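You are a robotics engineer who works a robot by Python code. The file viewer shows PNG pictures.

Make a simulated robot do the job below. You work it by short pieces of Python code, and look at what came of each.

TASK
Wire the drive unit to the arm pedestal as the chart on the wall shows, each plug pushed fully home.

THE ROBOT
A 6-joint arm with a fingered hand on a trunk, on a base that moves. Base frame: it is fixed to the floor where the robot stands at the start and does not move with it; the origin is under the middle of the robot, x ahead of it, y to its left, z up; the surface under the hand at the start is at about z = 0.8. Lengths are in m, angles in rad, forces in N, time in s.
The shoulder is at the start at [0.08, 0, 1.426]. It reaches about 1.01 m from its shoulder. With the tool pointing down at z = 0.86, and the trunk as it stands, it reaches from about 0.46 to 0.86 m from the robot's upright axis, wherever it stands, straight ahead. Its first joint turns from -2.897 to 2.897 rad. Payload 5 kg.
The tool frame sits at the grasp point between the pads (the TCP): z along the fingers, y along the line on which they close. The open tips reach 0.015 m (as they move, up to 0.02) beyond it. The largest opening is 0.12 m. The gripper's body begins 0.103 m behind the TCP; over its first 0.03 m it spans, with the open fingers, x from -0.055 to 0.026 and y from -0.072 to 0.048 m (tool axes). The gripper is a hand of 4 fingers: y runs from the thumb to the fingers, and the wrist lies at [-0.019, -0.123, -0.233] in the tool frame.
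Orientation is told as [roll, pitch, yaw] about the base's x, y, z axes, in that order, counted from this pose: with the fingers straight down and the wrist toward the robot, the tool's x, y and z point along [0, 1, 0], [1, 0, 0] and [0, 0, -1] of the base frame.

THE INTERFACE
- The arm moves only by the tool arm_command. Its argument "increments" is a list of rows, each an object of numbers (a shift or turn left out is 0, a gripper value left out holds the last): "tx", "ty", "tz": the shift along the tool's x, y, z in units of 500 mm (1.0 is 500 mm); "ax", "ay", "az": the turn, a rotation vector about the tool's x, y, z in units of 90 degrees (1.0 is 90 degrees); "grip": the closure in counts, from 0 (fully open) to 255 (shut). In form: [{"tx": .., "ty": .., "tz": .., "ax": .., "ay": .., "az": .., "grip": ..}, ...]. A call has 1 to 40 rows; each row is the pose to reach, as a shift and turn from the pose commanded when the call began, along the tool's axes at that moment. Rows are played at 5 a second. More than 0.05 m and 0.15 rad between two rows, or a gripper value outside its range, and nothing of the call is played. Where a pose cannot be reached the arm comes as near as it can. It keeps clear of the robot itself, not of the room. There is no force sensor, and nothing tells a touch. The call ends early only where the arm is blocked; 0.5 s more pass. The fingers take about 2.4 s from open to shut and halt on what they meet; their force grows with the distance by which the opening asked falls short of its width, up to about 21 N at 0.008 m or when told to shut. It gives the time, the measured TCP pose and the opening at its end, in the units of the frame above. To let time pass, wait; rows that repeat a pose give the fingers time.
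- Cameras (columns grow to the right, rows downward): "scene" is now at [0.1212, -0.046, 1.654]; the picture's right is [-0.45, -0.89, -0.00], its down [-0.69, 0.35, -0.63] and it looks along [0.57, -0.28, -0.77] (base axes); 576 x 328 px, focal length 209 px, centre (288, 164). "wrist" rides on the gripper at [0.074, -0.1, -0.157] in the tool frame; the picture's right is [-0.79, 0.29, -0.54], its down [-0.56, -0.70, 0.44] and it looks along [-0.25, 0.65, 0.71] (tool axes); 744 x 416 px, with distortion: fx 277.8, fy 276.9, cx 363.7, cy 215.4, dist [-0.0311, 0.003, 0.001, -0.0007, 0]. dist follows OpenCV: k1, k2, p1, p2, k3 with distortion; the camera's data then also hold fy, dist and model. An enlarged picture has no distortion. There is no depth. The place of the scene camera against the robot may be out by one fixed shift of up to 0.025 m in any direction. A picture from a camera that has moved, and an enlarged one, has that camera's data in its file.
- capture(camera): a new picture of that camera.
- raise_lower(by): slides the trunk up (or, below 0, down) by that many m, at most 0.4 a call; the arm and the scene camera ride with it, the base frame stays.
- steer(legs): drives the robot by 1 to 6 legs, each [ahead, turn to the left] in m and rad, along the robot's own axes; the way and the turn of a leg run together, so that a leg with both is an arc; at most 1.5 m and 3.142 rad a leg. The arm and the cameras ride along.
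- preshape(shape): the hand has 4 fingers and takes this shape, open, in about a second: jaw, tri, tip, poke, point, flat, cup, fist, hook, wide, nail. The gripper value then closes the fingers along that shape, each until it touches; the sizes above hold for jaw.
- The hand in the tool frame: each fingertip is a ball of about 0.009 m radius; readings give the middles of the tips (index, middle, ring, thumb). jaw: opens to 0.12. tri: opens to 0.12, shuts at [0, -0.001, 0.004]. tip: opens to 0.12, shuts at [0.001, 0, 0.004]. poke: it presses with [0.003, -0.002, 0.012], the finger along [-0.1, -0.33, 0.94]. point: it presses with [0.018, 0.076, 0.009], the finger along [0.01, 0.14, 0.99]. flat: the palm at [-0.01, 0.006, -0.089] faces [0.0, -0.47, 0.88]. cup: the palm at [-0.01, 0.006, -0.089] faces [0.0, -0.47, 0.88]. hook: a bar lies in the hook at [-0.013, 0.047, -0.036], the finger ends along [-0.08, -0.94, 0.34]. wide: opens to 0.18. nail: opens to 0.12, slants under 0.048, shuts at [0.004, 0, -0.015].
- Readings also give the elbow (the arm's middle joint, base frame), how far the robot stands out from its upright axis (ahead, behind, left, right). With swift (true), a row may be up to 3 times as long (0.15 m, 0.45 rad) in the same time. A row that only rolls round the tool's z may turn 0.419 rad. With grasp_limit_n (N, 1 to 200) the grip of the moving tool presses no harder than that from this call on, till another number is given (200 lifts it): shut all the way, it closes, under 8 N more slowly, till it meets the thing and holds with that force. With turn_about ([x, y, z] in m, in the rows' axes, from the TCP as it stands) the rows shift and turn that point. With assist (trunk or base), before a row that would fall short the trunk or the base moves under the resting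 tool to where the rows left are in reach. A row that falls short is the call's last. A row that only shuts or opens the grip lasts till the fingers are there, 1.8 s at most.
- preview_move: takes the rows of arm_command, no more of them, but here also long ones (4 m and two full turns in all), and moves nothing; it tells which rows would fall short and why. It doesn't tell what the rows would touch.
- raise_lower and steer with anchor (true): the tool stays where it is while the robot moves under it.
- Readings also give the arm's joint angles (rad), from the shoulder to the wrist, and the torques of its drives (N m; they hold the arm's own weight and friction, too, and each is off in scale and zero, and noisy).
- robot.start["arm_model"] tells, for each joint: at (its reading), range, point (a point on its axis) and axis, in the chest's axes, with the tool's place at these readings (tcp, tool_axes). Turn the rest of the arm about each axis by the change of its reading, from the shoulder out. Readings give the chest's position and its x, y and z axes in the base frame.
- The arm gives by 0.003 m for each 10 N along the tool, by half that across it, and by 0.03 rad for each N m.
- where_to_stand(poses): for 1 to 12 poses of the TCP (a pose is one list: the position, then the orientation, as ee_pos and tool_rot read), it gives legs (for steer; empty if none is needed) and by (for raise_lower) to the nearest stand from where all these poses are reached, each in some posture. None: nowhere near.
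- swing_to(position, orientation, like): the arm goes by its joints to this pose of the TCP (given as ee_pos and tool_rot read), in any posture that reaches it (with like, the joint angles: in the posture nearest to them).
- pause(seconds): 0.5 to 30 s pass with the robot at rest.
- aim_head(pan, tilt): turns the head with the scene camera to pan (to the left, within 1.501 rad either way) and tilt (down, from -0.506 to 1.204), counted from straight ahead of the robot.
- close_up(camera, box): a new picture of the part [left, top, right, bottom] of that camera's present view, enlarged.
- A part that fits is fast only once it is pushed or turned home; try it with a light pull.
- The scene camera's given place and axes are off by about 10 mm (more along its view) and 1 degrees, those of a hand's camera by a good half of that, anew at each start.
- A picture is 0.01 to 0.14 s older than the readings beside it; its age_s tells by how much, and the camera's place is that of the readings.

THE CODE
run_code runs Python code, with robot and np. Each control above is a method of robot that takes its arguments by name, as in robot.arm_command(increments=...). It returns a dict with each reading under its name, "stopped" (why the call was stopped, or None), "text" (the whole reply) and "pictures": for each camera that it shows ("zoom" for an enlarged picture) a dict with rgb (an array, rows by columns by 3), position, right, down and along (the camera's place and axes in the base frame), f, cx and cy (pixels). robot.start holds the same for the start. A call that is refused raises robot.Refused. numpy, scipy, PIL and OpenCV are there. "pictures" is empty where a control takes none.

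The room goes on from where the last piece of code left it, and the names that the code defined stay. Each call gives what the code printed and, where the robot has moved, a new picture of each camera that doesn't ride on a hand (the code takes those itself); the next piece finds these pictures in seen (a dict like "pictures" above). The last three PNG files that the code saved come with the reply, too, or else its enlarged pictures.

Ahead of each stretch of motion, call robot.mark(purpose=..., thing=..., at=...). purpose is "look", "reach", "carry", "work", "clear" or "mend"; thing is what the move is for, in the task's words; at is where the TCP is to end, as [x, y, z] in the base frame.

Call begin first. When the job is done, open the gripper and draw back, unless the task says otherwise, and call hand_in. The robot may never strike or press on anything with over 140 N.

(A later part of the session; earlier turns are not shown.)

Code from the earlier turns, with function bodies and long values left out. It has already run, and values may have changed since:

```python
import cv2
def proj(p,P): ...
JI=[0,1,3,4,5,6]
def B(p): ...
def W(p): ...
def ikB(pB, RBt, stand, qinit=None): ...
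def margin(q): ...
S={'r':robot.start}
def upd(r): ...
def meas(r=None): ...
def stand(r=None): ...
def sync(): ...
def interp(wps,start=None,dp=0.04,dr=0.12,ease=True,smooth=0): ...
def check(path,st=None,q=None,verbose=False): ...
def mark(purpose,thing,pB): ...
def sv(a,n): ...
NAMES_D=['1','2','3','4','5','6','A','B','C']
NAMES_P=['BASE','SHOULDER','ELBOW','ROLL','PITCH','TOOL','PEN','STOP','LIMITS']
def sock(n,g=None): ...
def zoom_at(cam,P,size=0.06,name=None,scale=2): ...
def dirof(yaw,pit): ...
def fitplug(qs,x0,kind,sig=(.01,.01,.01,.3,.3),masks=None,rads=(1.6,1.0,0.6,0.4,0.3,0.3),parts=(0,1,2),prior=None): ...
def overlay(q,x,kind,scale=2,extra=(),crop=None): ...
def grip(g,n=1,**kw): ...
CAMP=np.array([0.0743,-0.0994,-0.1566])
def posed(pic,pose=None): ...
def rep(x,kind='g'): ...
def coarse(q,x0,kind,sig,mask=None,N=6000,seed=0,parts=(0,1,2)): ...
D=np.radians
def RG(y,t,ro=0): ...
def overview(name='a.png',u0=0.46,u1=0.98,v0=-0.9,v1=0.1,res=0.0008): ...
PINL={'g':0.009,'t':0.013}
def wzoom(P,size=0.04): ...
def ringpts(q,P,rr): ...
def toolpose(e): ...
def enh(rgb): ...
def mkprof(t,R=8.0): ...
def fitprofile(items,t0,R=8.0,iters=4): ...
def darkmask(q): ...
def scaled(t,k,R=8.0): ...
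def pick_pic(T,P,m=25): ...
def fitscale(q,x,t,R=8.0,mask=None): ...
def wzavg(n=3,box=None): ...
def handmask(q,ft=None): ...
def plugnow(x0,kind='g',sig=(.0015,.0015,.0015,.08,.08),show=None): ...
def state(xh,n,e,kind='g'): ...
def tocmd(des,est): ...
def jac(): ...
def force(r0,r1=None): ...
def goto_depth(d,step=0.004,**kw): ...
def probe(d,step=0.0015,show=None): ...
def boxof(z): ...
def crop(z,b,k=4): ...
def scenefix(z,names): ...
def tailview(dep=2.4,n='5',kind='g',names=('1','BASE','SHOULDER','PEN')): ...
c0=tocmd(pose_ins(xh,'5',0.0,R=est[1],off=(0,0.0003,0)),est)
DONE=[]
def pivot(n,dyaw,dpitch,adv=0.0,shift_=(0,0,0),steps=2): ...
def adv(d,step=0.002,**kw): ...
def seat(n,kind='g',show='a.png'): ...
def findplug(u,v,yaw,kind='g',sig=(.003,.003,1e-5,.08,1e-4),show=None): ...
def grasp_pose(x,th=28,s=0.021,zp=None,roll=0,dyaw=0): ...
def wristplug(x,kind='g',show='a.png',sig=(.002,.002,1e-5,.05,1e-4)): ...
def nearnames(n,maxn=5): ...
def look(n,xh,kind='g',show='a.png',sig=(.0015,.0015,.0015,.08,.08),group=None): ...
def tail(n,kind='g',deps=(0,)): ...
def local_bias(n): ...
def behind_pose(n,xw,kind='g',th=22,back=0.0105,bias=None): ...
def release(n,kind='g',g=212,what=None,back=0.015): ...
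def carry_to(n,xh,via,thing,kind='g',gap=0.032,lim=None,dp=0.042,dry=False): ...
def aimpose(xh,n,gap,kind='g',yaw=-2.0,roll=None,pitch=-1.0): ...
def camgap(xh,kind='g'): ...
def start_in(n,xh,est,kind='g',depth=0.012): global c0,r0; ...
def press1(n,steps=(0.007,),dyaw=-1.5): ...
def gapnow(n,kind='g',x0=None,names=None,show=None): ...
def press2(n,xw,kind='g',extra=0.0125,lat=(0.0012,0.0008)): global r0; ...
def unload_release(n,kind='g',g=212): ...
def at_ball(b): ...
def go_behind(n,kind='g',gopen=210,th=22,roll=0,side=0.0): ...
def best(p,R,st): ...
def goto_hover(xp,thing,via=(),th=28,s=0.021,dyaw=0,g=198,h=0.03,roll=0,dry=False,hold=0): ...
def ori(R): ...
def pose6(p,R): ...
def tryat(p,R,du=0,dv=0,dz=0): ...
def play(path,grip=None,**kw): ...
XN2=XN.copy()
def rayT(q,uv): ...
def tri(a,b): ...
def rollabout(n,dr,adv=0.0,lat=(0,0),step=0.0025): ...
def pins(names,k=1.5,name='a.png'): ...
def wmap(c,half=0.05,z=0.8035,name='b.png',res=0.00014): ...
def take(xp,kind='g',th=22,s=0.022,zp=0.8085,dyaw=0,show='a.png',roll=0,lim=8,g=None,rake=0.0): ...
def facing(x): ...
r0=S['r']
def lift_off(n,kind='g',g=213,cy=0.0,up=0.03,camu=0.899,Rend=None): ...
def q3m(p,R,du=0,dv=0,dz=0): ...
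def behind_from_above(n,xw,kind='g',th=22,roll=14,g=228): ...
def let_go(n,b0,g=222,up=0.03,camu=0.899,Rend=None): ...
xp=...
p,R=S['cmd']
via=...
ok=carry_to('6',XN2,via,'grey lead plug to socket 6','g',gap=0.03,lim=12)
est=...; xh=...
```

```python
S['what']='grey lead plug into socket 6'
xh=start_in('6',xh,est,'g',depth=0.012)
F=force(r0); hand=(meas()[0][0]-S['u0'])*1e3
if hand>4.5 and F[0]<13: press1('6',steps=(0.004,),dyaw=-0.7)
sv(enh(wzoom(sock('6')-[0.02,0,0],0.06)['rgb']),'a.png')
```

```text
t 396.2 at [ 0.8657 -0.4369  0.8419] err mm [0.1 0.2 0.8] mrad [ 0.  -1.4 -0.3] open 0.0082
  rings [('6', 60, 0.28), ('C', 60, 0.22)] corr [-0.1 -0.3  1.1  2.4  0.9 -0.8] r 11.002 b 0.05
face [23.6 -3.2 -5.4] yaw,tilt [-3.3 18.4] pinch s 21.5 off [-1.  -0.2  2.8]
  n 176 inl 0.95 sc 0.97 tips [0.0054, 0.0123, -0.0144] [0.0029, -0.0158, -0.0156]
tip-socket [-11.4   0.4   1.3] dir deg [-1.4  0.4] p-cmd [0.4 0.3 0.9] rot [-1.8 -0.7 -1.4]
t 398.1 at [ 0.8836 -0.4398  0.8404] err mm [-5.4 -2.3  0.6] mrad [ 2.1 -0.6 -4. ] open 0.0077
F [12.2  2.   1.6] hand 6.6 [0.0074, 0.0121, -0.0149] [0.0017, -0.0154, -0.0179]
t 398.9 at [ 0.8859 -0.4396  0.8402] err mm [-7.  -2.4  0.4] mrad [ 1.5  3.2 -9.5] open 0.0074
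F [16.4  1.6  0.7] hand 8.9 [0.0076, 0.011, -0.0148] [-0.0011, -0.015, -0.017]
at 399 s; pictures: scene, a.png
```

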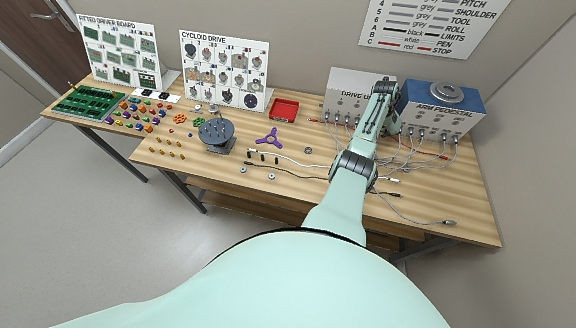

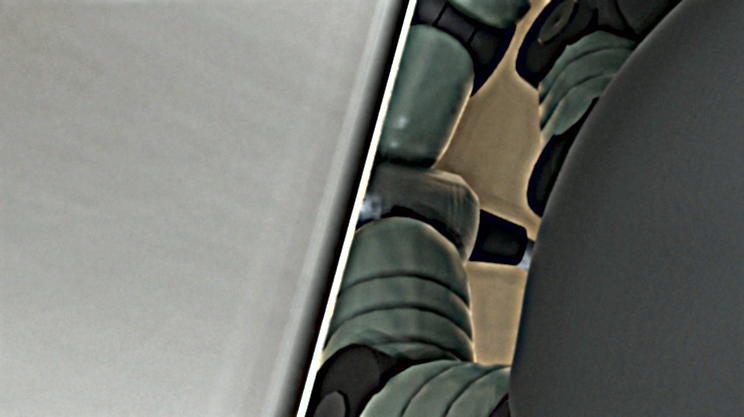

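```python
def inhand_now(n,xh,kind='g'):
    """plug pose from its visible rear, with the tip tied to the socket's axis"""
    w=wzavg(); q=posed(w); m=handmask(q); pm,Rm=meas(); pm=pm+S.get('moff',np.array([0.0002,0.0007,0.0003]))
    def pr(x):
        a=Rm@dirof(*x[3:]); f=pm+Rm@x[:3]; g=sock(n)[0]-f[0]; t=f+a*g/a[0]; return (t-sock(n))[1:]/0.0005
    im=q['rgb'].astype(float); 
    x,info=fitplug([q],xh,kind,sig=(.004,.004,.002,.15,.15),masks=[m],rads=(1.5,1.0,.6,.4,.3),parts=(1,2),prior=pr)
    a=Rm@dirof(*x[3:]); print('  face-socket',((pm+Rm@x[:3]-sock(n))*1e3).round(1),'dir',np.degrees(a[1:]).round(1),'n',info['n'],'inl %.2f'%info['inl'])
    qq=dict(q); qq['rgb']=enh(q['rgb']); sv(overlay(qq,x,kind,2,crop=(x[:3]-0.02*dirof(*x[3:]),1000,600)),'a.png'); return x
rollabout('6',0,0.0,lat=(0.0035,0.0))
x=inhand_now('6',xh)
```

```text
t 399.5 at [ 0.888  -0.4385  0.8407] err mm [-5.  -4.8  0.9] mrad [  0.4   2.4 -11.8] open 0.0073
F [12.1  5.9  2.7] hand 11.0 [0.0071, 0.0125, -0.0149] [-0.0014, -0.014, -0.0178]
  face-socket [ 0.4  0.4 -0.1] dir [3.1 8. ] n 28 inl 0.71
at 400 s; pictures: scene, a.png
```

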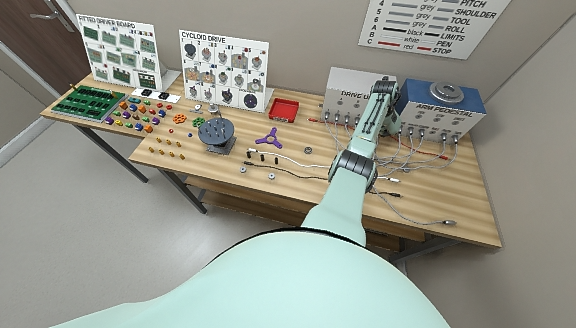

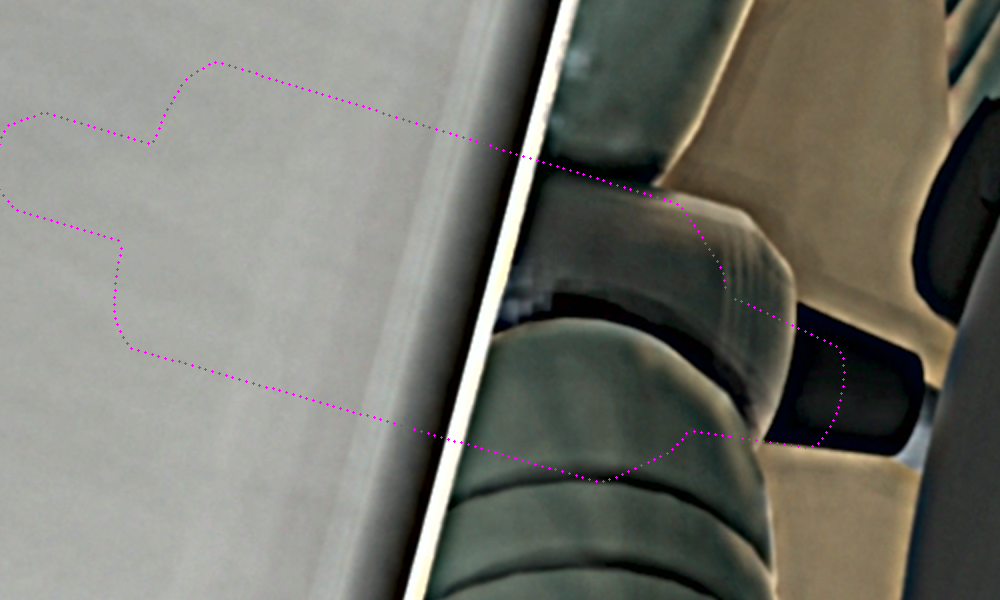

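```python
p,R=S['cmd']; pm=meas()[0]; S['cmd0']=p
p1=pm-np.array([0.0001,0.0002,0.0008])+[-0.0012,0,0]
play([(0.5*(p+p1),R),(p1,R)]); grip(213)
Rb=RG(0,22,16); c=sock('6')-[0.0035+0.031+0.007,0,0]
pb_=c-Rb@np.array([0.0038,-0.0003,-0.0157])-S['bias']
play(interp([(pb_,Rb,0.007)],ease=False,dr=0.05))
xw=gapnow('6','g',x0=np.r_[sock('6')-[0.0033,0,0],0,0],names=['C','6'],show='a.png')
```

```text
t 400.2 at [ 0.8873 -0.4381  0.8405] err mm [0.6 0.6 0.6] mrad [ 0.1 -0.4 -2.8] open 0.007
t 401.7 open 0.0219 [0.0049, 0.0204, -0.0148] [0.0018, -0.0198, -0.0165] None
t 402.8 at [ 0.8674 -0.437   0.8376] err mm [-0.1 -1.   0.4] mrad [-0.3 -1.  -0.8] open 0.0213
  face-socket [-4.5 -0.2 -0.4] yaw,pitch [2.2 3.5] inl 0.95 s 37.7 off [ 0.1 -1.  -1.4] p-cmd [0.  0.2 0. ]
at 403 s; pictures: scene, a.png
```

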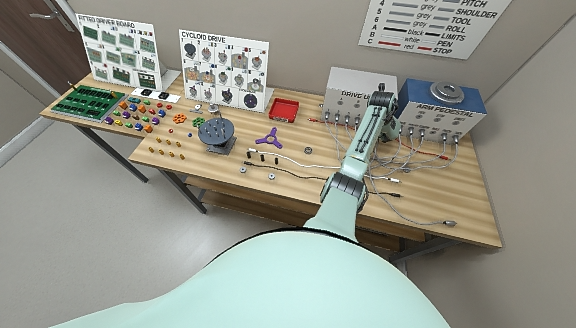

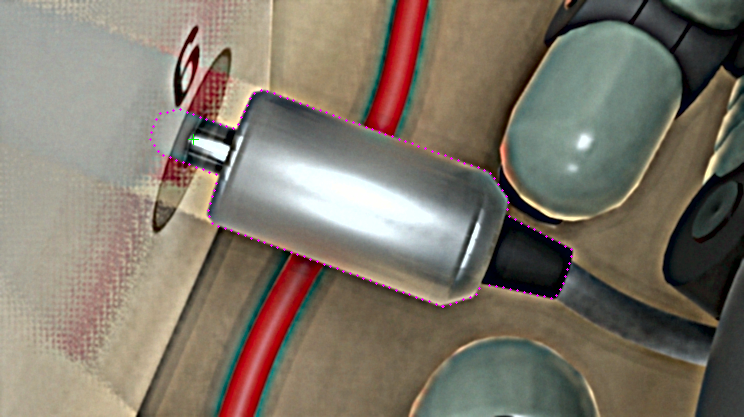

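```python
def nearnames_(n):
    i=(NAMES_D+NAMES_P).index(n); return [m for m in (NAMES_D if i<9 else NAMES_P) if m!=n and m not in DONE and abs(sock(m)[1]-sock(n)[1])<0.2]
b0=S['bias_now'].copy()
xw=press2('6',xw,'g',extra=0.0085,lat=(0.002,0.0015))
```

```text
t 403.5 at [ 0.8705 -0.4364  0.8383] err mm [ 1.3 -1.5 -0.2] mrad [-0.3 -1.  -2.8] open 0.012
t 404.2 open 0.0073 [0.0051, 0.0139, -0.0156] [0.0033, -0.0111, -0.0175] None
t 405.7 at [ 0.8739 -0.4361  0.8374] err mm [-8.4 -3.2 -2.6] mrad [  3.8   4.7 -13.1] open 0.0046
F [18.   4.   3.1]
  face-socket [-0.3  0.1 -0.6] yaw,pitch [1.7 0.4] inl 0.97 s 33.8 off [-0.   0.9 -0.9] p-cmd [-8.1 -3.1 -2.4]
at 406 s; pictures: scene, a.png
```

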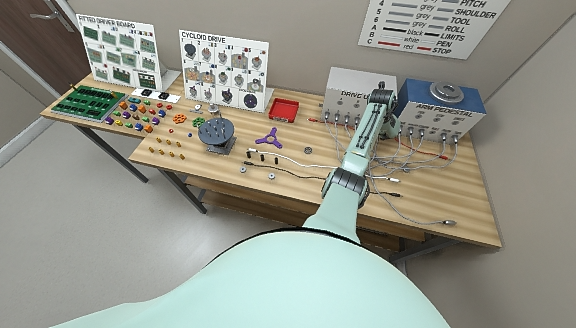

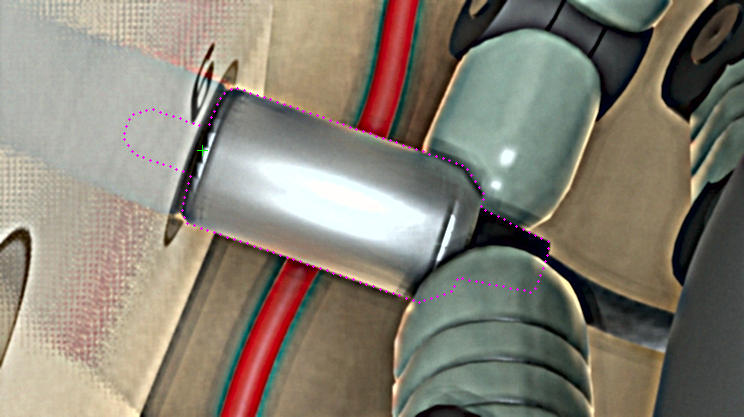

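```python
let_go('6',b0,Rend=RG(0,20,12)); DONE.append('6')
pins(['3','4','5','6','BASE'])
im=overview('b.png',v1=0.15)
```

```text
t 407.8 at [ 0.8705 -0.4357  0.8394] err mm [-0.8  0.4  0.8] mrad [-1.3 -0.  -1.5] open 0.0164
t 408.9 at [ 0.8818 -0.4359  0.8681] err mm [0.5 0.2 0.5] mrad [-2.4 -2.9 -2.1] open 0.0164
Traceback (most recent call last):
  File "code203", line 2, in <module>
    pins(['3','4','5','6','BASE'])
    ~~~~^^^^^^^^^^^^^^^^^^^^^^^^^^
  File "code153", line 10, in pins
    w=wzoom(sock(n)-[0.004,0,0],0.012); im=(255*(w['rgb']/255.)**0.7).astype(np.uint8)
                                                 ~^^^^^^^
TypeError: 'NoneType' object is not subscriptable
at 409 s; pictures: scene
```

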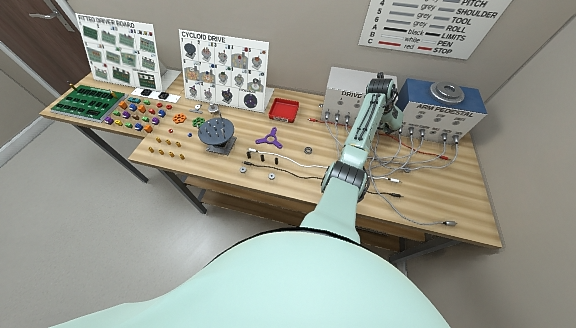

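```python
def pins(names,k=1.5,name='a.png'):
    ims=[]
    for n in names:
        w=wzoom(sock(n)-[0.004,0,0],0.012)
        if w is None: print(n,'not in view'); continue
        im=(255*(w['rgb']/255.)**0.7).astype(np.uint8)
        q=posed(w,meas()); uv=proj(q,W(sock(n)-[0.004,0,0])); dist=np.linalg.norm(B(q['position'])-sock(n)); h=int(min(200,0.013*q['f']/dist))
        x0=int(np.clip(uv[0]-h,0,744-2*h)); y0=int(np.clip(uv[1]-h,0,416-2*h)); im=cv2.resize(im[y0:y0+2*h,x0:x0+2*h],(300,300),interpolation=cv2.INTER_CUBIC); cv2.putText(im,n,(5,290),0,0.7,(255,0,0),2); ims.append(im)
    print('cam',(meas()[0]+meas()[1]@CAMP).round(4))
    ims+= [np.zeros((300,300,3),np.uint8)]*((-len(ims))%5 if len(ims)>5 else 0)
    sv(np.vstack([np.hstack(ims[i:i+5]) for i in range(0,len(ims),5)]),name)
pins(['5','6','BASE','SHOULDER','ELBOW'])
im=overview('b.png',v1=0.15)
xR=findplug(0.541,-0.717,-80)
```

```text
cam [ 0.8976 -0.3742  1.0575]
plug [ 0.5398 -0.7218] yaw -78.0 inl 0.98 sc 1.08
at 409 s; pictures: a.png, b.png
```

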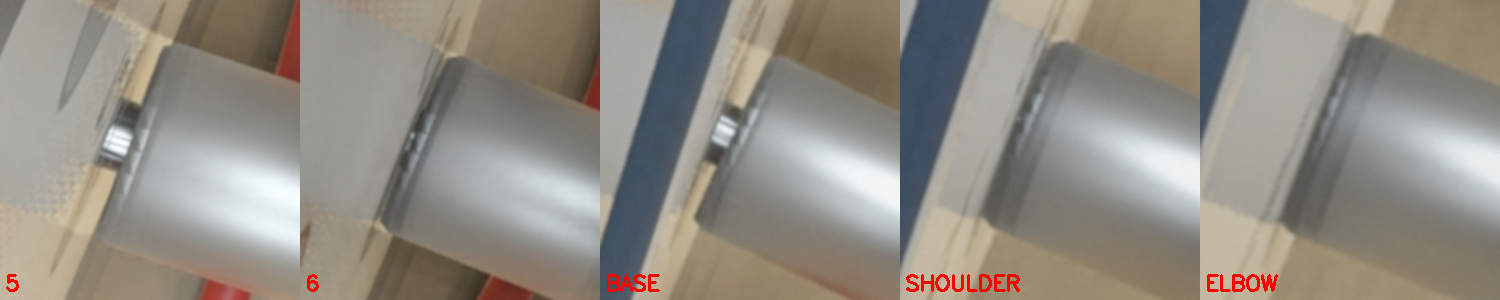

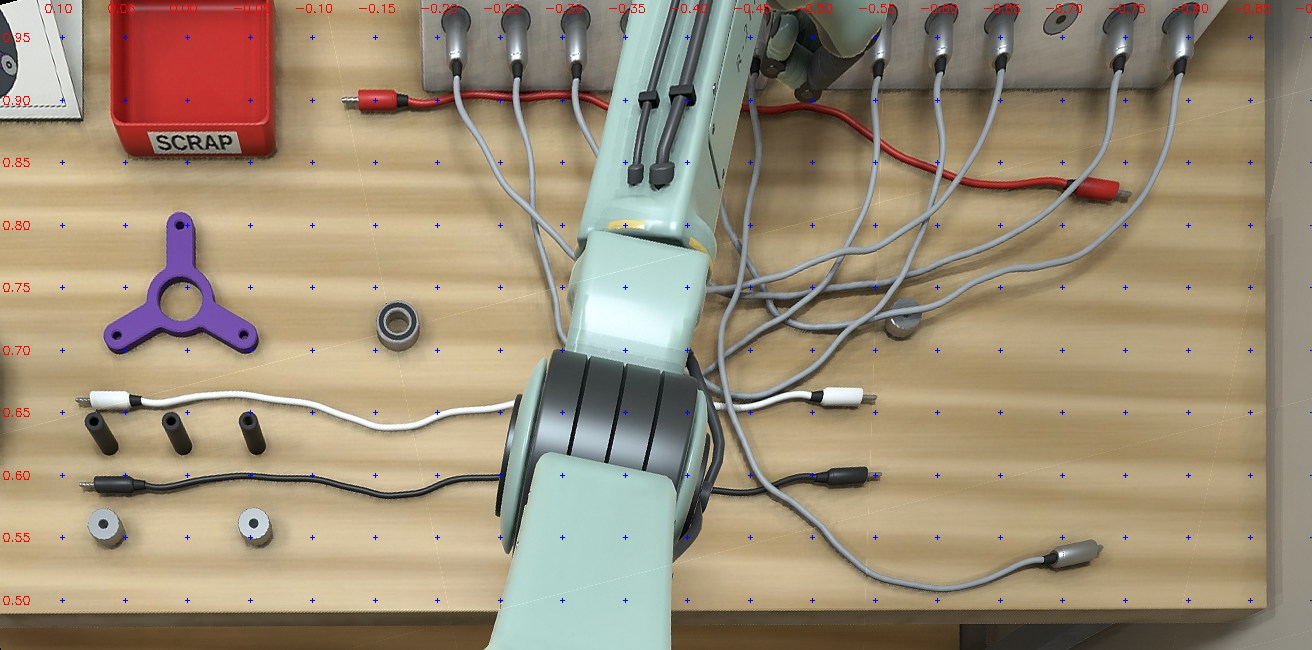

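```python
def sol(p,R,u=None,z=None):
    st=stand()
    if u is not None: st[0]=u
    if z is not None: st[3]=z
    s=[q for q in (ikB(p,R,st) or []) if q[3]>0.21 and q[5]<0]
    return (s[0][JI].round(2).tolist(),round(float(margin(s[0])),2)) if s else None
xb=np.array([0.592,-0.543,0.807,D(-90),0])
for u,z in ((0.16,1.45),(0.16,1.49),(0.11,1.45),(0.06,1.40),(0.06,1.36)):
    pg,Rg=grasp_pose(xb,21,0.02,0.8085,2,0); print(u,z,sol(pg,Rg,u,z),sol(pg+[0,0,0.03],Rg,u,z))
xw_=np.array([0.653,-0.508,0.807,D(90),0]); pg,Rg=grasp_pose(xw_,8,0.015,0.8085,3,0)
print('white reversed',sol(pg,Rg),sol(pg+[0,0,0.04],Rg),sol(pg+[-0.01,-0.19,0.01],Rg))
xg=np.array([0.533,-0.722,0.809,D(-78),0]); pg,Rg=grasp_pose(xg,21,0.022,0.8085,2,0); ROLL=6; pr=aimpose(XN2,'ROLL',-0.022)
for u,z in ((0.16,1.36),(0.16,1.39),(0.14,1.36),(0.15,1.38)):
    print('g0R',u,z,sol(pg,Rg,u,z),sol(pg+[0,0,0.05],Rg,u,z),'ROLL',sol(*pr,u,z))
sv(cv2.resize(zoom_at('scene',np.array([0.66,-0.53,0.81]),0.09)['rgb'],None,fx=2,fy=2,interpolation=cv2.INTER_CUBIC),'a.png')
```

```text
0.16 1.45 ([0.41, 0.34, 1.13, -0.55, -1.92, 2.8], 0.09) ([0.41, 0.33, 1.24, -0.57, -2.0, 2.74], 0.01)
0.16 1.49 ([0.41, 0.38, 0.95, -0.53, -1.79, 2.87], 0.13) ([0.41, 0.35, 1.09, -0.54, -1.89, 2.82], 0.12)
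0.11 1.45 ([0.38, 0.49, 0.88, -0.52, -1.85, 2.88], 0.12) ([0.38, 0.47, 1.02, -0.54, -1.95, 2.82], 0.06)
0.06 1.4 ([0.35, 0.62, 0.81, -0.51, -1.92, 2.88], 0.09) ([0.35, 0.6, 0.94, -0.53, -2.01, 2.82], -0.0)
0.06 1.36 ([0.35, 0.6, 0.98, -0.54, -2.04, 2.8], -0.03) ([0.35, 0.59, 1.08, -0.57, -2.12, 2.74], -0.11)
white reversed ([0.73, 0.42, 1.5, 0.47, -1.53, -0.59], 0.48) ([0.73, 0.45, 1.58, 0.47, -1.62, -0.54], 0.38) ([0.95, 0.83, 0.8, 0.56, -1.38, -0.93], 0.63)
g0R 0.16 1.36 ([0.76, 0.36, 1.37, -0.71, -1.79, 2.17], 0.22) ([0.76, 0.37, 1.5, -0.73, -1.89, 2.08], 0.12) ROLL ([0.54, 0.83, 0.73, -0.39, -1.06, 1.3], 0.69)
g0R 0.16 1.39 ([0.76, 0.36, 1.29, -0.7, -1.72, 2.23], 0.29) ([0.76, 0.36, 1.43, -0.72, -1.83, 2.13], 0.18) ROLL ([0.54, 0.86, 0.57, -0.42, -0.95, 1.36], 0.54)
g0R 0.14 1.36 ([0.73, 0.4, 1.31, -0.7, -1.79, 2.21], 0.22) ([0.73, 0.41, 1.44, -0.73, -1.89, 2.11], 0.12) ROLL ([0.53, 0.93, 0.52, -0.42, -0.97, 1.36], 0.48)
g0R 0.15 1.38 ([0.75, 0.37, 1.29, -0.7, -1.74, 2.23], 0.27) ([0.75, 0.38, 1.42, -0.72, -1.85, 2.13], 0.16) ROLL ([0.54, 0.9, 0.51, -0.43, -0.94, 1.37], 0.48)
at 409 s; pictures: a.png
```

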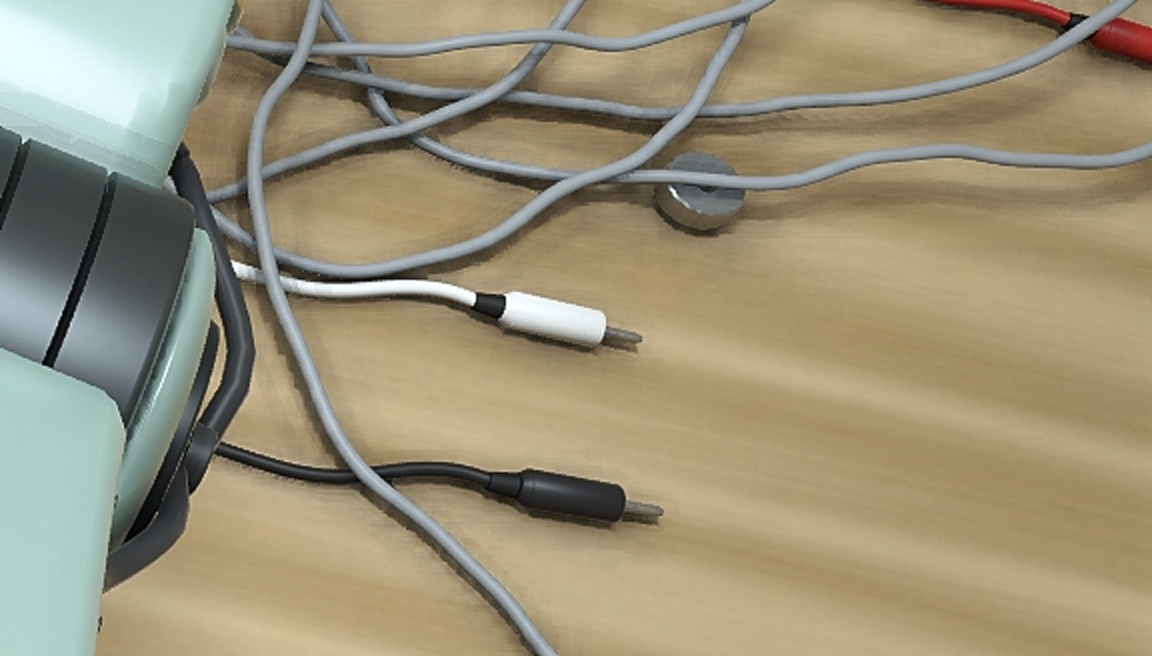

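```python
xs=findplug(0.6625,-0.540,-90,'t')
xp=xs+np.array([-0.0095,-0.002,0,0,0]); print(xp)
xr=xp.copy(); xr[:3]=xp[:3]-0.030*dirof(xp[3],0); xr[3]=xp[3]+np.pi
p,R=S['cmd']
via=[(p+[-0.05,-0.01,0.04],RG(8,18,8)),(np.array([0.70,-0.51,0.90]),RG(66,8,2))]
ok=goto_hover(xr,'right plug of the white lead',via=via,th=4,s=0.019,g=214,roll=1,dyaw=-6,hold=2,h=0.032)
if ok:
    xp=wristplug(xp,'t',sig=(.003,.003,1e-5,.03,1e-4)); _=wmap([0.665,-0.53],0.06)
```

```text
plug [ 0.6635 -0.5385] yaw -91.7 inl 0.88 sc 1.18
[ 6.53967472e-01 -5.40486120e-01  8.07003092e-01 -1.60064687e+00
 -2.93831803e-05]
rows 16 min margin 0.41 max joint step 0.17 end q [ 0.7   0.36  1.59  0.37 -1.44 -0.49]
t 412.3 at [ 0.6522 -0.5332  0.8261] err mm [-0.6 -0.3  1.1] mrad [-2.  -1.2 -2.7] open 0.0185
wrist plug [ 0.6571 -0.5397] yaw -91.8 moved [3.1 0.7] inl 0.64 sc 0.66
at 412 s; pictures: scene, a.png, b.png
```

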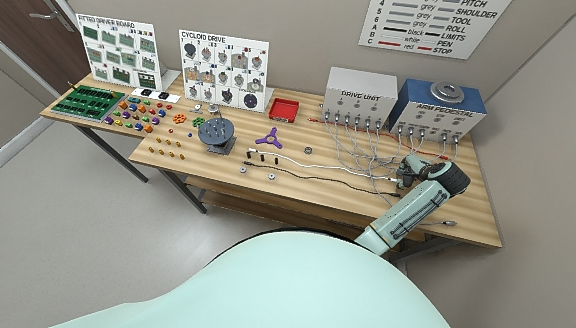

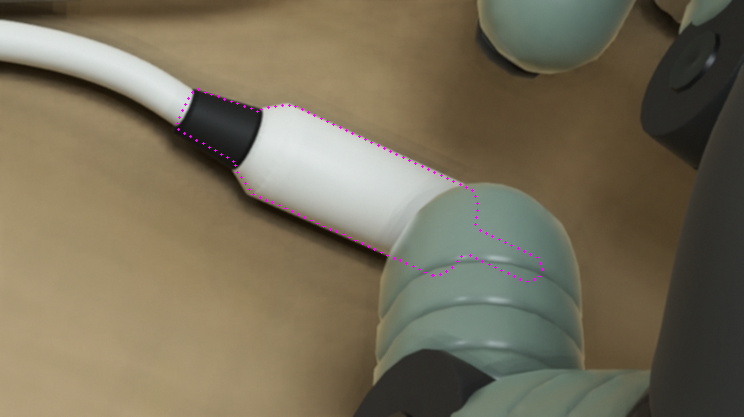

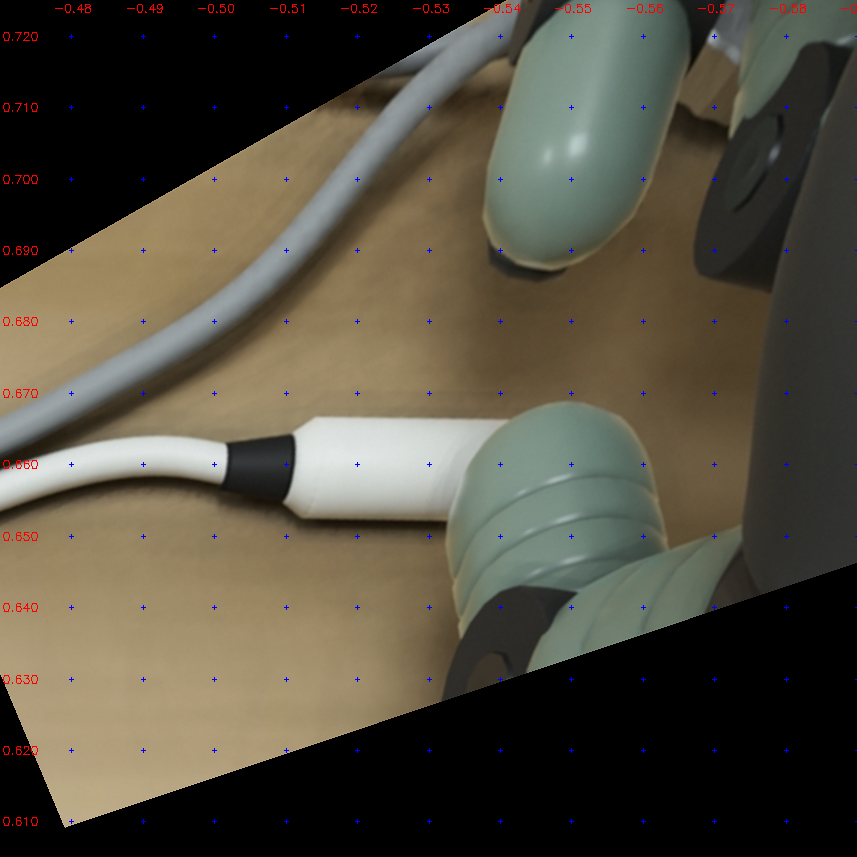

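```python
xr=xp.copy(); xr[:3]=xp[:3]-0.030*dirof(xp[3],0); xr[3]=xp[3]+np.pi
pg,Rg=grasp_pose(xr,4,0.020,0.8078,1,-6); ra=S['r']
r=play(interp([(pg+[0,0,0.009],Rg,0.009),(pg,Rg,0.0045)],ease=False,dr=0.06)); print('F',force(ra).round(1))
r=grip(255,grasp_limit_n=8)
if r['opening']>0.0105: r=grip(255)
print('F',force(ra).round(1))
sv(wzoom(xr[:3]-[0,0.012,0],0.05)['rgb'],'a.png')
```

```text
t 413.6 at [ 0.6568 -0.533   0.7931] err mm [1.  0.1 1.3] mrad [-2.3 -3.2 -3. ] open 0.0194
F [-1.3  0.3 -2. ]
t 414.3 open 0.01 [0.0058, 0.014, -0.0139] [0.0029, -0.014, -0.0169] None
F [-2.7  0.8 -2.8]
at 414 s; pictures: scene, a.png
```

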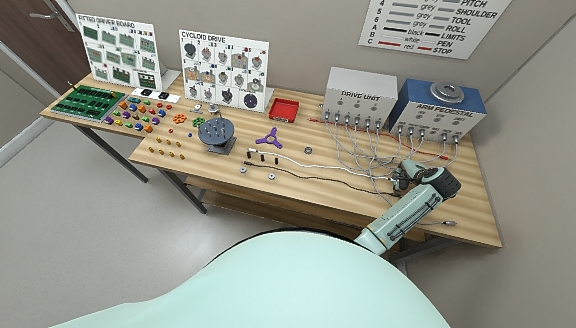

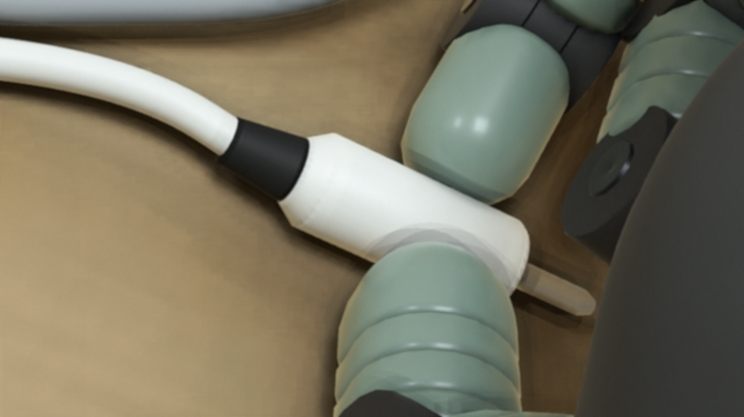

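```python
p,R=S['cmd']; pe=np.array([0.616,-0.733,p[2]+0.013]); Re=RG(88,4,1)
mark('carry','white lead, drawn clear of the spacers',pe-[0,0,0.011])
path=interp([(p+[0,0,0.008],R,0.008),(p+[-0.003,-0.01,0.014],R,0.012),(np.array([0.635,-0.63,p[2]+0.014]),R,0.022),(pe,Re,0.022),(pe+[0,0,-0.0115],Re,0.005)],ease=True,smooth=1); check(path)
play(path,grasp_limit_n=12)
sv(wzoom(meas()[0]+[0,0.0,0.012],0.05)['rgb'],'b.png'); S['wt']=(wzavg(),S['r']['fingertips'])
mark('clear','right plug of the white lead',pe+[0,0,0.03])
grip(208)
play(interp([(pe+[0,0,0.006],Re,0.009),(pe+[0,0.003,0.04],Re,0.02)],ease=False))
im=overview('a.png',u0=0.45,u1=0.8,v0=-0.88,v1=0.1,res=0.0007)
```

```text
rows 16 min margin 0.54 max joint step 0.09 end q [ 0.99  0.75  0.93  0.55 -1.36 -0.95]
t 417.7 at [ 0.615  -0.7326  0.794 ] err mm [-1.   0.4  0.7] mrad [-1.9 -1.4 -5.4] open 0.0046
t 419.6 open 0.0203 [0.0031, 0.0194, -0.0156] [0.0037, -0.0192, -0.0171] None
t 420.9 at [ 0.6151 -0.7295  0.8447] err mm [-0.9  0.5 -0.1] mrad [-2.9 -1.4 -0.3] open 0.0227
at 421 s; pictures: scene, b.png, a.png
```

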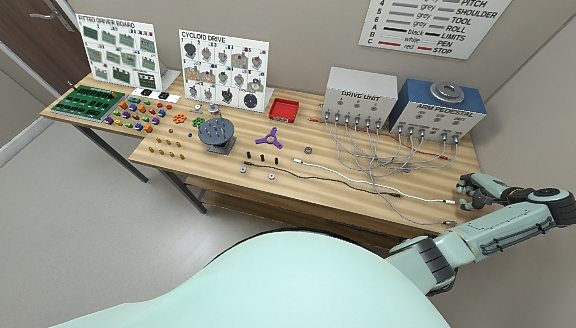

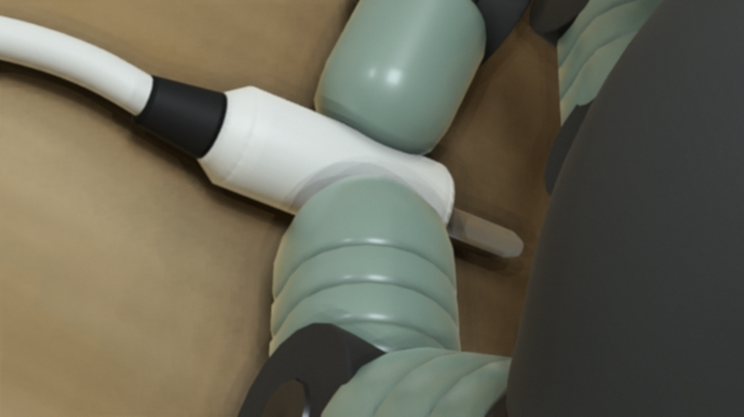

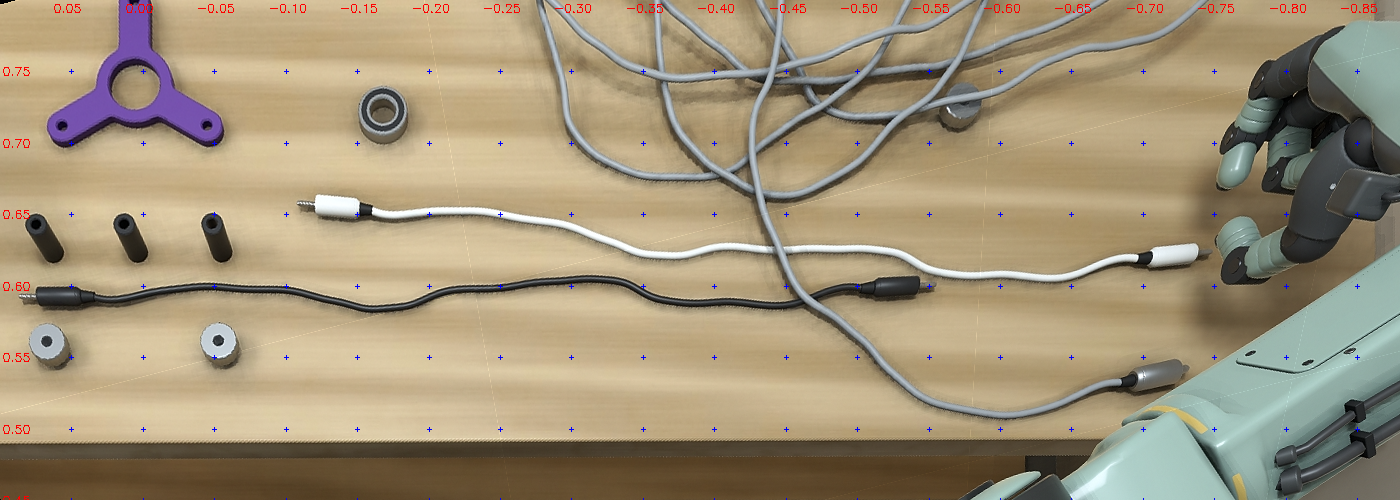

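```python
xs=findplug(0.540,-0.722,-78); xp=xs+np.array([-0.0055,-0.003,0,0,0])
pg,Rg=grasp_pose(xp,21,0.022,0.8085,2,0); mark('reach','right plug of the lead in socket 6',pg)
r=upd(robot.raise_lower(by=0.07)); print(r['stopped'])
r=upd(robot.steer(legs=[[0.102,0.0]])); sync(); print(r['stopped'],np.round(stand(),4),S['cmd'][0])
via=[(np.array([0.63,-0.68,0.92]),RG(15,14,2)),(np.array([0.55,-0.69,0.875]),RG(-60,20,2))]
ok=goto_hover(xp,'right plug of the lead in socket 6',via=via,th=21,s=0.022,g=198,roll=2)
if ok: xp=wristplug(xp,sig=(.004,.003,1e-5,.03,1e-4))
```

```text
plug [ 0.54   -0.7217] yaw -78.0 inl 0.97 sc 1.12
None
None [ 0.1622 -0.2253  0.0079  1.3696] [ 0.71875648 -0.72869651  0.914     ]
rows 26 min margin 0.14 max joint step 0.14 end q [ 0.77  0.36  1.34 -0.7  -1.76  2.19]
t 429.4 at [ 0.5293 -0.7067  0.8236] err mm [ 0.2 -0.4  0.6] mrad [ 2.3  1.4 -0.9] open 0.0273
wrist plug [ 0.5356 -0.725 ] yaw -78.1 moved [ 1.1 -0.4] inl 0.92 sc 0.99
at 429 s; pictures: scene, a.png
```

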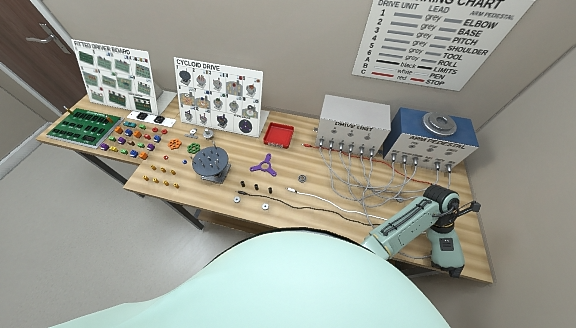

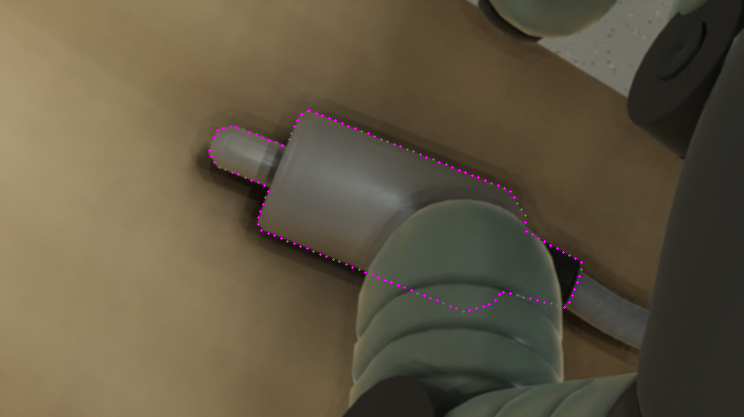

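```python
xh=take(xp,'g',th=21,roll=2,s=0.0255,zp=0.8082)
```

```text
t 430.6 at [ 0.5294 -0.7046  0.7952] err mm [ 0.  -1.3  3. ] mrad [0.3 1.  1.2] open 0.0277
  tips [0.0045, 0.0224, -0.0155] [0.0018, -0.0247, -0.0157] F [ 0.2 -0.9 -2.7]
t 431.3 open 0.0186 [0.0044, 0.0164, -0.0151] [0.0035, -0.0177, -0.0163] None
t 432.1 open 0.012 [0.0056, 0.0116, -0.0158] [0.0032, -0.0174, -0.0179] None
  F [ 0.1 -0.9 -1.8]
face [26.4 -4.4 -6.3] yaw,tilt [-4.5 18.7] pinch s 24.2 off [-0.9  0.3  2.8]
  n 201 inl 0.93 sc 1.06 tips [0.0056, 0.0116, -0.0158] [0.0032, -0.0174, -0.0179]
at 432 s; pictures: scene, a.png
```

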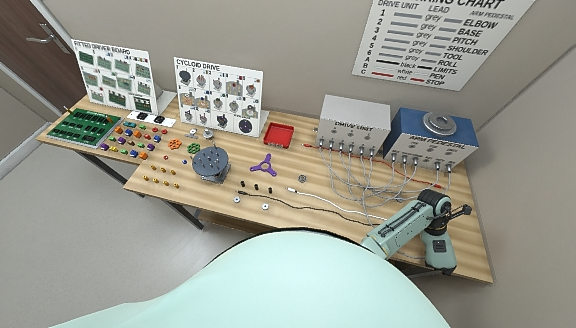

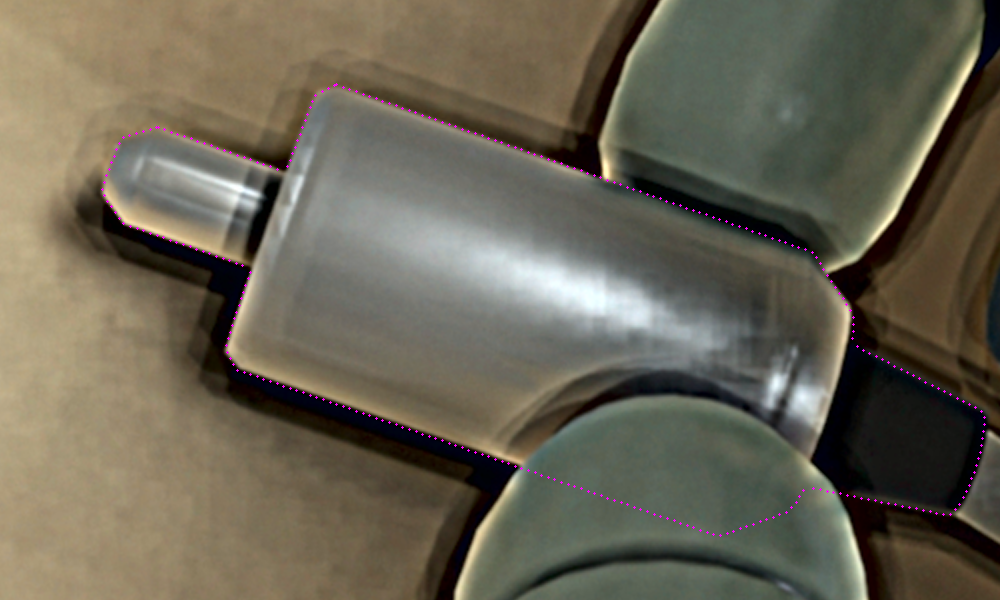

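```python
ROLL=5.5
p,R=S['cmd']; xg=XN2.copy(); xg[0]+=0.003; xg[2]+=0.001
via=[(p+[0,0.001,0.016],R,0.008),(np.array([0.565,-0.69,0.90]),RG(-55,21,3)),(np.array([0.68,-0.67,1.01]),RG(-22,21,4)),(np.array([0.785,-0.668,0.97]),RG(-5,19,5))]
ok=carry_to('ROLL',xg,via,'grey lead plug to ROLL','g',gap=0.032,lim=12)
if ok:
    grip(255,grasp_limit_n=200)
    xh,est=look('ROLL',xg,sig=(.002,.002,.002,.08,.12)); print(facing(xh))
```

```text
rows 20 min margin 0.18 max joint step 0.32 end q [ 0.55  0.81  0.74 -0.4  -1.05  1.3 ]
t 436.4 at [ 0.8407 -0.6721  0.8438] err mm [-0.7 -2.1  1.8] mrad [-1.  -0.2  2.1] open 0.0085
t 436.9 open 0.0083 [0.0047, 0.0123, -0.015] [0.0033, -0.0172, -0.0168] None
  rings [('ROLL', 60, 0.37), ('STOP', 60, 0.32), ('LIMITS', 60, 0.26), ('PEN', 60, 0.27)] corr [ 0.4  0.4  0.3  0.7 -1.7 -1.6] r 11.022 b 0.08
face [26.6 -3.9 -4.4] yaw,tilt [-3.3 19. ] pinch s 25.1 off [-1.2 -0.1  3.3]
  n 177 inl 0.98 sc 0.94 tips [0.0047, 0.0123, -0.015] [0.0033, -0.0172, -0.0168]
tip-socket [-34.    0.3   2.1] dir deg [ 1.1 -0.4] p-cmd [-0.3 -0.5  0.9] rot [-2.4  1.4  0.6]
0.003023858466377956
at 437 s; pictures: scene, a.png
```

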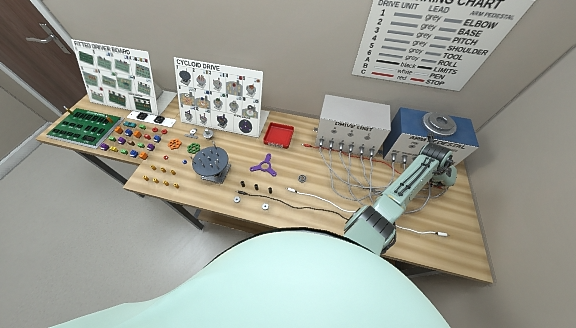

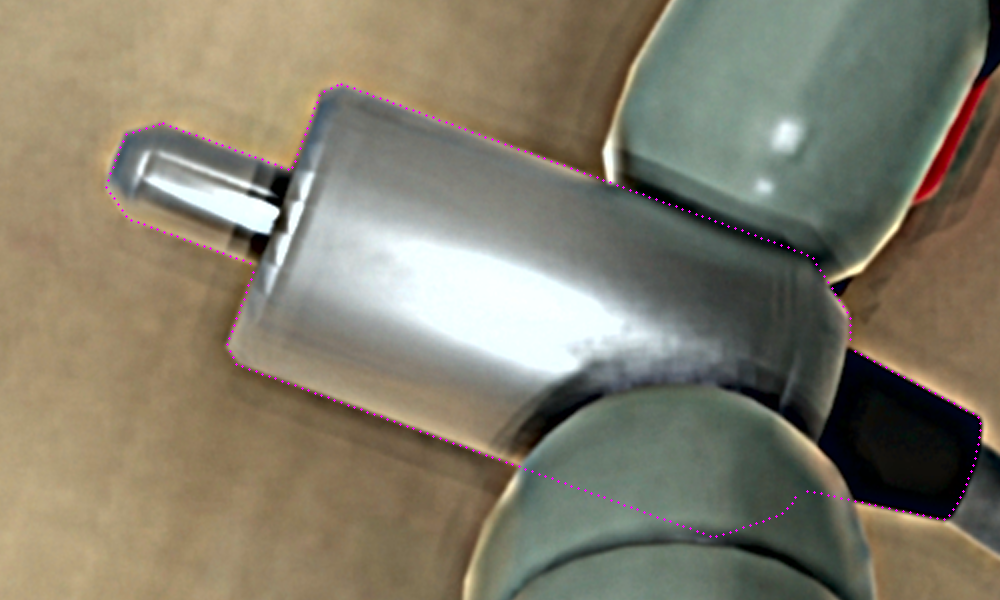

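```python
def start_in(n,xh,est,kind='g',depth=0.012,lat=(0.0012,0.0004),yaw=-1.5,pitch=-1.0,step=0.0025):
    global r0,c0
    gp=max(0.004,camgap(xh,kind)); c=tocmd(aimpose(xh,n,gp,kind,yaw=yaw,pitch=pitch),est); mark('work',S['what'],c[0]+[gp+PINL[kind],0,0])
    play(interp([(c[0],c[1],0.007)],ease=False,dr=0.03)); xh,est=look(n,xh,kind,show=None,sig=(.001,.001,.001,.04,.04)); r0=S['r']
    tipt=xh[:3]+PINL[kind]*dirof(*xh[3:]); d=sock(n)-(est[0]+est[1]@tipt)
    if np.hypot(d[1],d[2])>0.003: print('too far off',d); return xh
    p,R=S['cmd']; c0=(p+d,R); S['bias']=est[0]-p; S['moff']=est[0]-meas()[0]; S['u0']=meas()[0][0]+d[0]
    r=play(interp([(p+d-[0.002,0,0],R,0.005),(p+d+[0.004,0,0],R,step),(p+d+[depth,lat[0],lat[1]],R,step)],ease=False)); print('F',force(r0).round(1),'hand %.1f'%((meas()[0][0]-S['u0'])*1e3),r['fingertips'][0],r['fingertips'][3])
    return xh
S['what']='grey lead plug into ROLL'
xh=start_in('ROLL',xh,est,'g',depth=0.013)
w=wzoom(sock('ROLL')-[0.018,0.0,0],0.07); sv((255*(w['rgb']/255.)**0.6).astype(np.uint8),'a.png')
```

```text
t 438.0 at [ 0.8631 -0.6704  0.8409] err mm [-0.8 -1.7  0.7] mrad [-4.2  0.7  0.3] open 0.008
  rings [('ROLL', 60, 0.31), ('STOP', 60, 0.24), ('LIMITS', 60, 0.19), ('PEN', 36, 0.21)] corr [ 0.9  1.2  0.5  1.7  1.3 -1.3] r 11.004 b 0.17
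face [26.4 -4.  -4.3] yaw,tilt [-3.5 19.1] pinch s 24.9 off [-1.1 -0.2  3.1]
  n 177 inl 0.95 sc 0.97 tips [0.0048, 0.0125, -0.0142] [0.0033, -0.0172, -0.0168]
tip-socket [-11.5   0.7  -0.1] dir deg [-1.3 -1. ] p-cmd [-0.4  0.1  0.9] rot [-5.4  0.7  0.4]
t 440.1 at [ 0.8793 -0.6721  0.8449] err mm [-9.2 -3.8  4.2] mrad [ -4.5  -2.2 -12. ] open 0.005
F [16.8 -0.7 -3.7] hand 4.7 [0.0064, 0.0108, -0.0142] [0.0017, -0.0148, -0.0171]
at 440 s; pictures: scene, a.png
```

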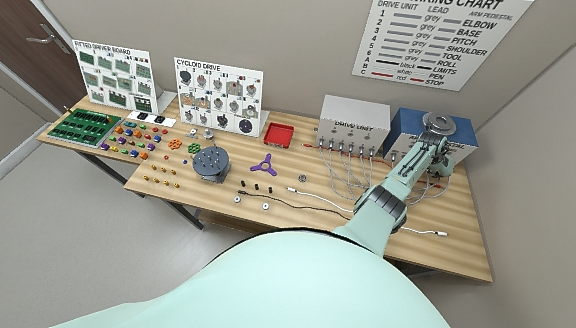

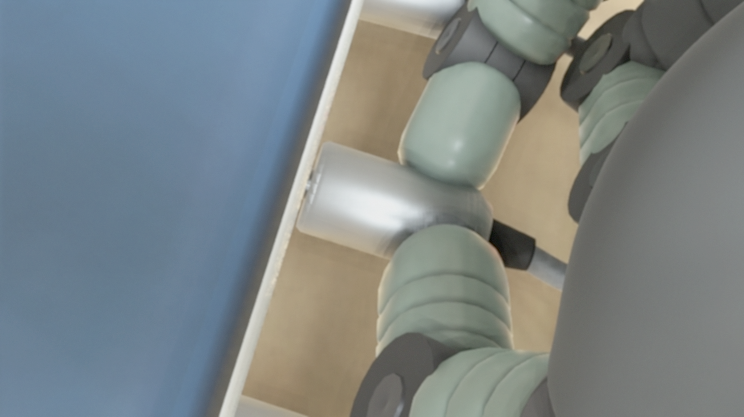

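```python
def inhand_now(n,xh,kind='g',sig=(.002,.002,.002,.08,.08)):
    w=wzavg(); q=posed(w); m=handmask(q); pm,Rm=meas(); pm=pm+S['moff']
    def pr(x):
        a=Rm@dirof(*x[3:]); f=pm+Rm@x[:3]; g=sock(n)[0]-f[0]; t=f+a*g/a[0]; return (t-sock(n))[1:]/0.002
    xc,sc=coarse(q,xh,kind,sig,m,parts=(1,2))
    x,info=fitplug([q],xc,kind,sig=(.01,.01,.01,.3,.3),masks=[m],rads=(.6,.4,.3,.25),parts=(1,2),prior=pr); rep(x)
    a=Rm@dirof(*x[3:]); print('  face-socket',((pm+Rm@x[:3]-sock(n))*1e3).round(1),'dir',np.degrees(a[1:]).round(1),'n',info['n'],'inl %.2f'%info['inl'])
    qq=dict(q); qq['rgb']=enh(q['rgb']); sv(overlay(qq,x,kind,2,crop=(x[:3]-0.016*dirof(*x[3:]),1000,600)),'a.png'); return x
x=inhand_now('ROLL',xh)
```

```text
face [24.2 -4.3 -3. ] yaw,tilt [-5.5 20. ] pinch s 23.4 off [-1.7 -0.2  4.7]
  face-socket [-5.9 -0.3  2.3] dir [-0.1 -1.6] n 132 inl 0.98
at 440 s; pictures: a.png
```

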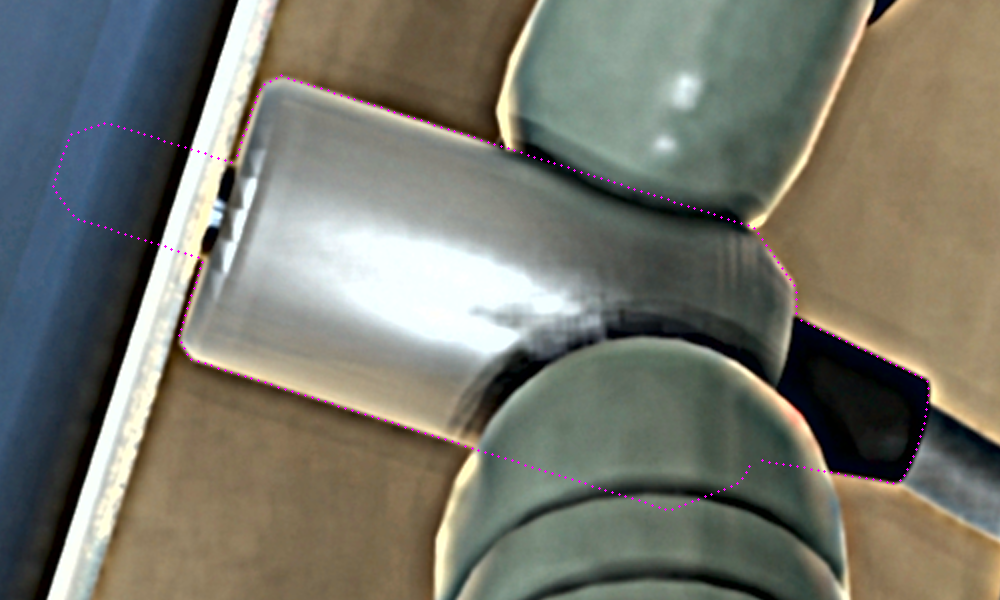

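```python
rollabout('ROLL',0,0.002,lat=(0.0,-0.0028))
x=inhand_now('ROLL',x,sig=(.001,.001,.001,.04,.04))
```

```text
t 440.7 at [ 0.8821 -0.6702  0.8434] err mm [-8.4 -1.9  5.5] mrad [ -6.9  -6.  -14.4] open 0.0051
F [19.7 -0.6 -5.9] hand 7.4 [0.0064, 0.0108, -0.0142] [0.0017, -0.0148, -0.0171]
face [23.8 -4.1 -3.1] yaw,tilt [-5.9 18.6] pinch s 22.8 off [-1.8  0.1  5.3]
  face-socket [-3.7  1.3  0.8] dir [0.  0.1] n 105 inl 0.95
at 441 s; pictures: scene, a.png
```

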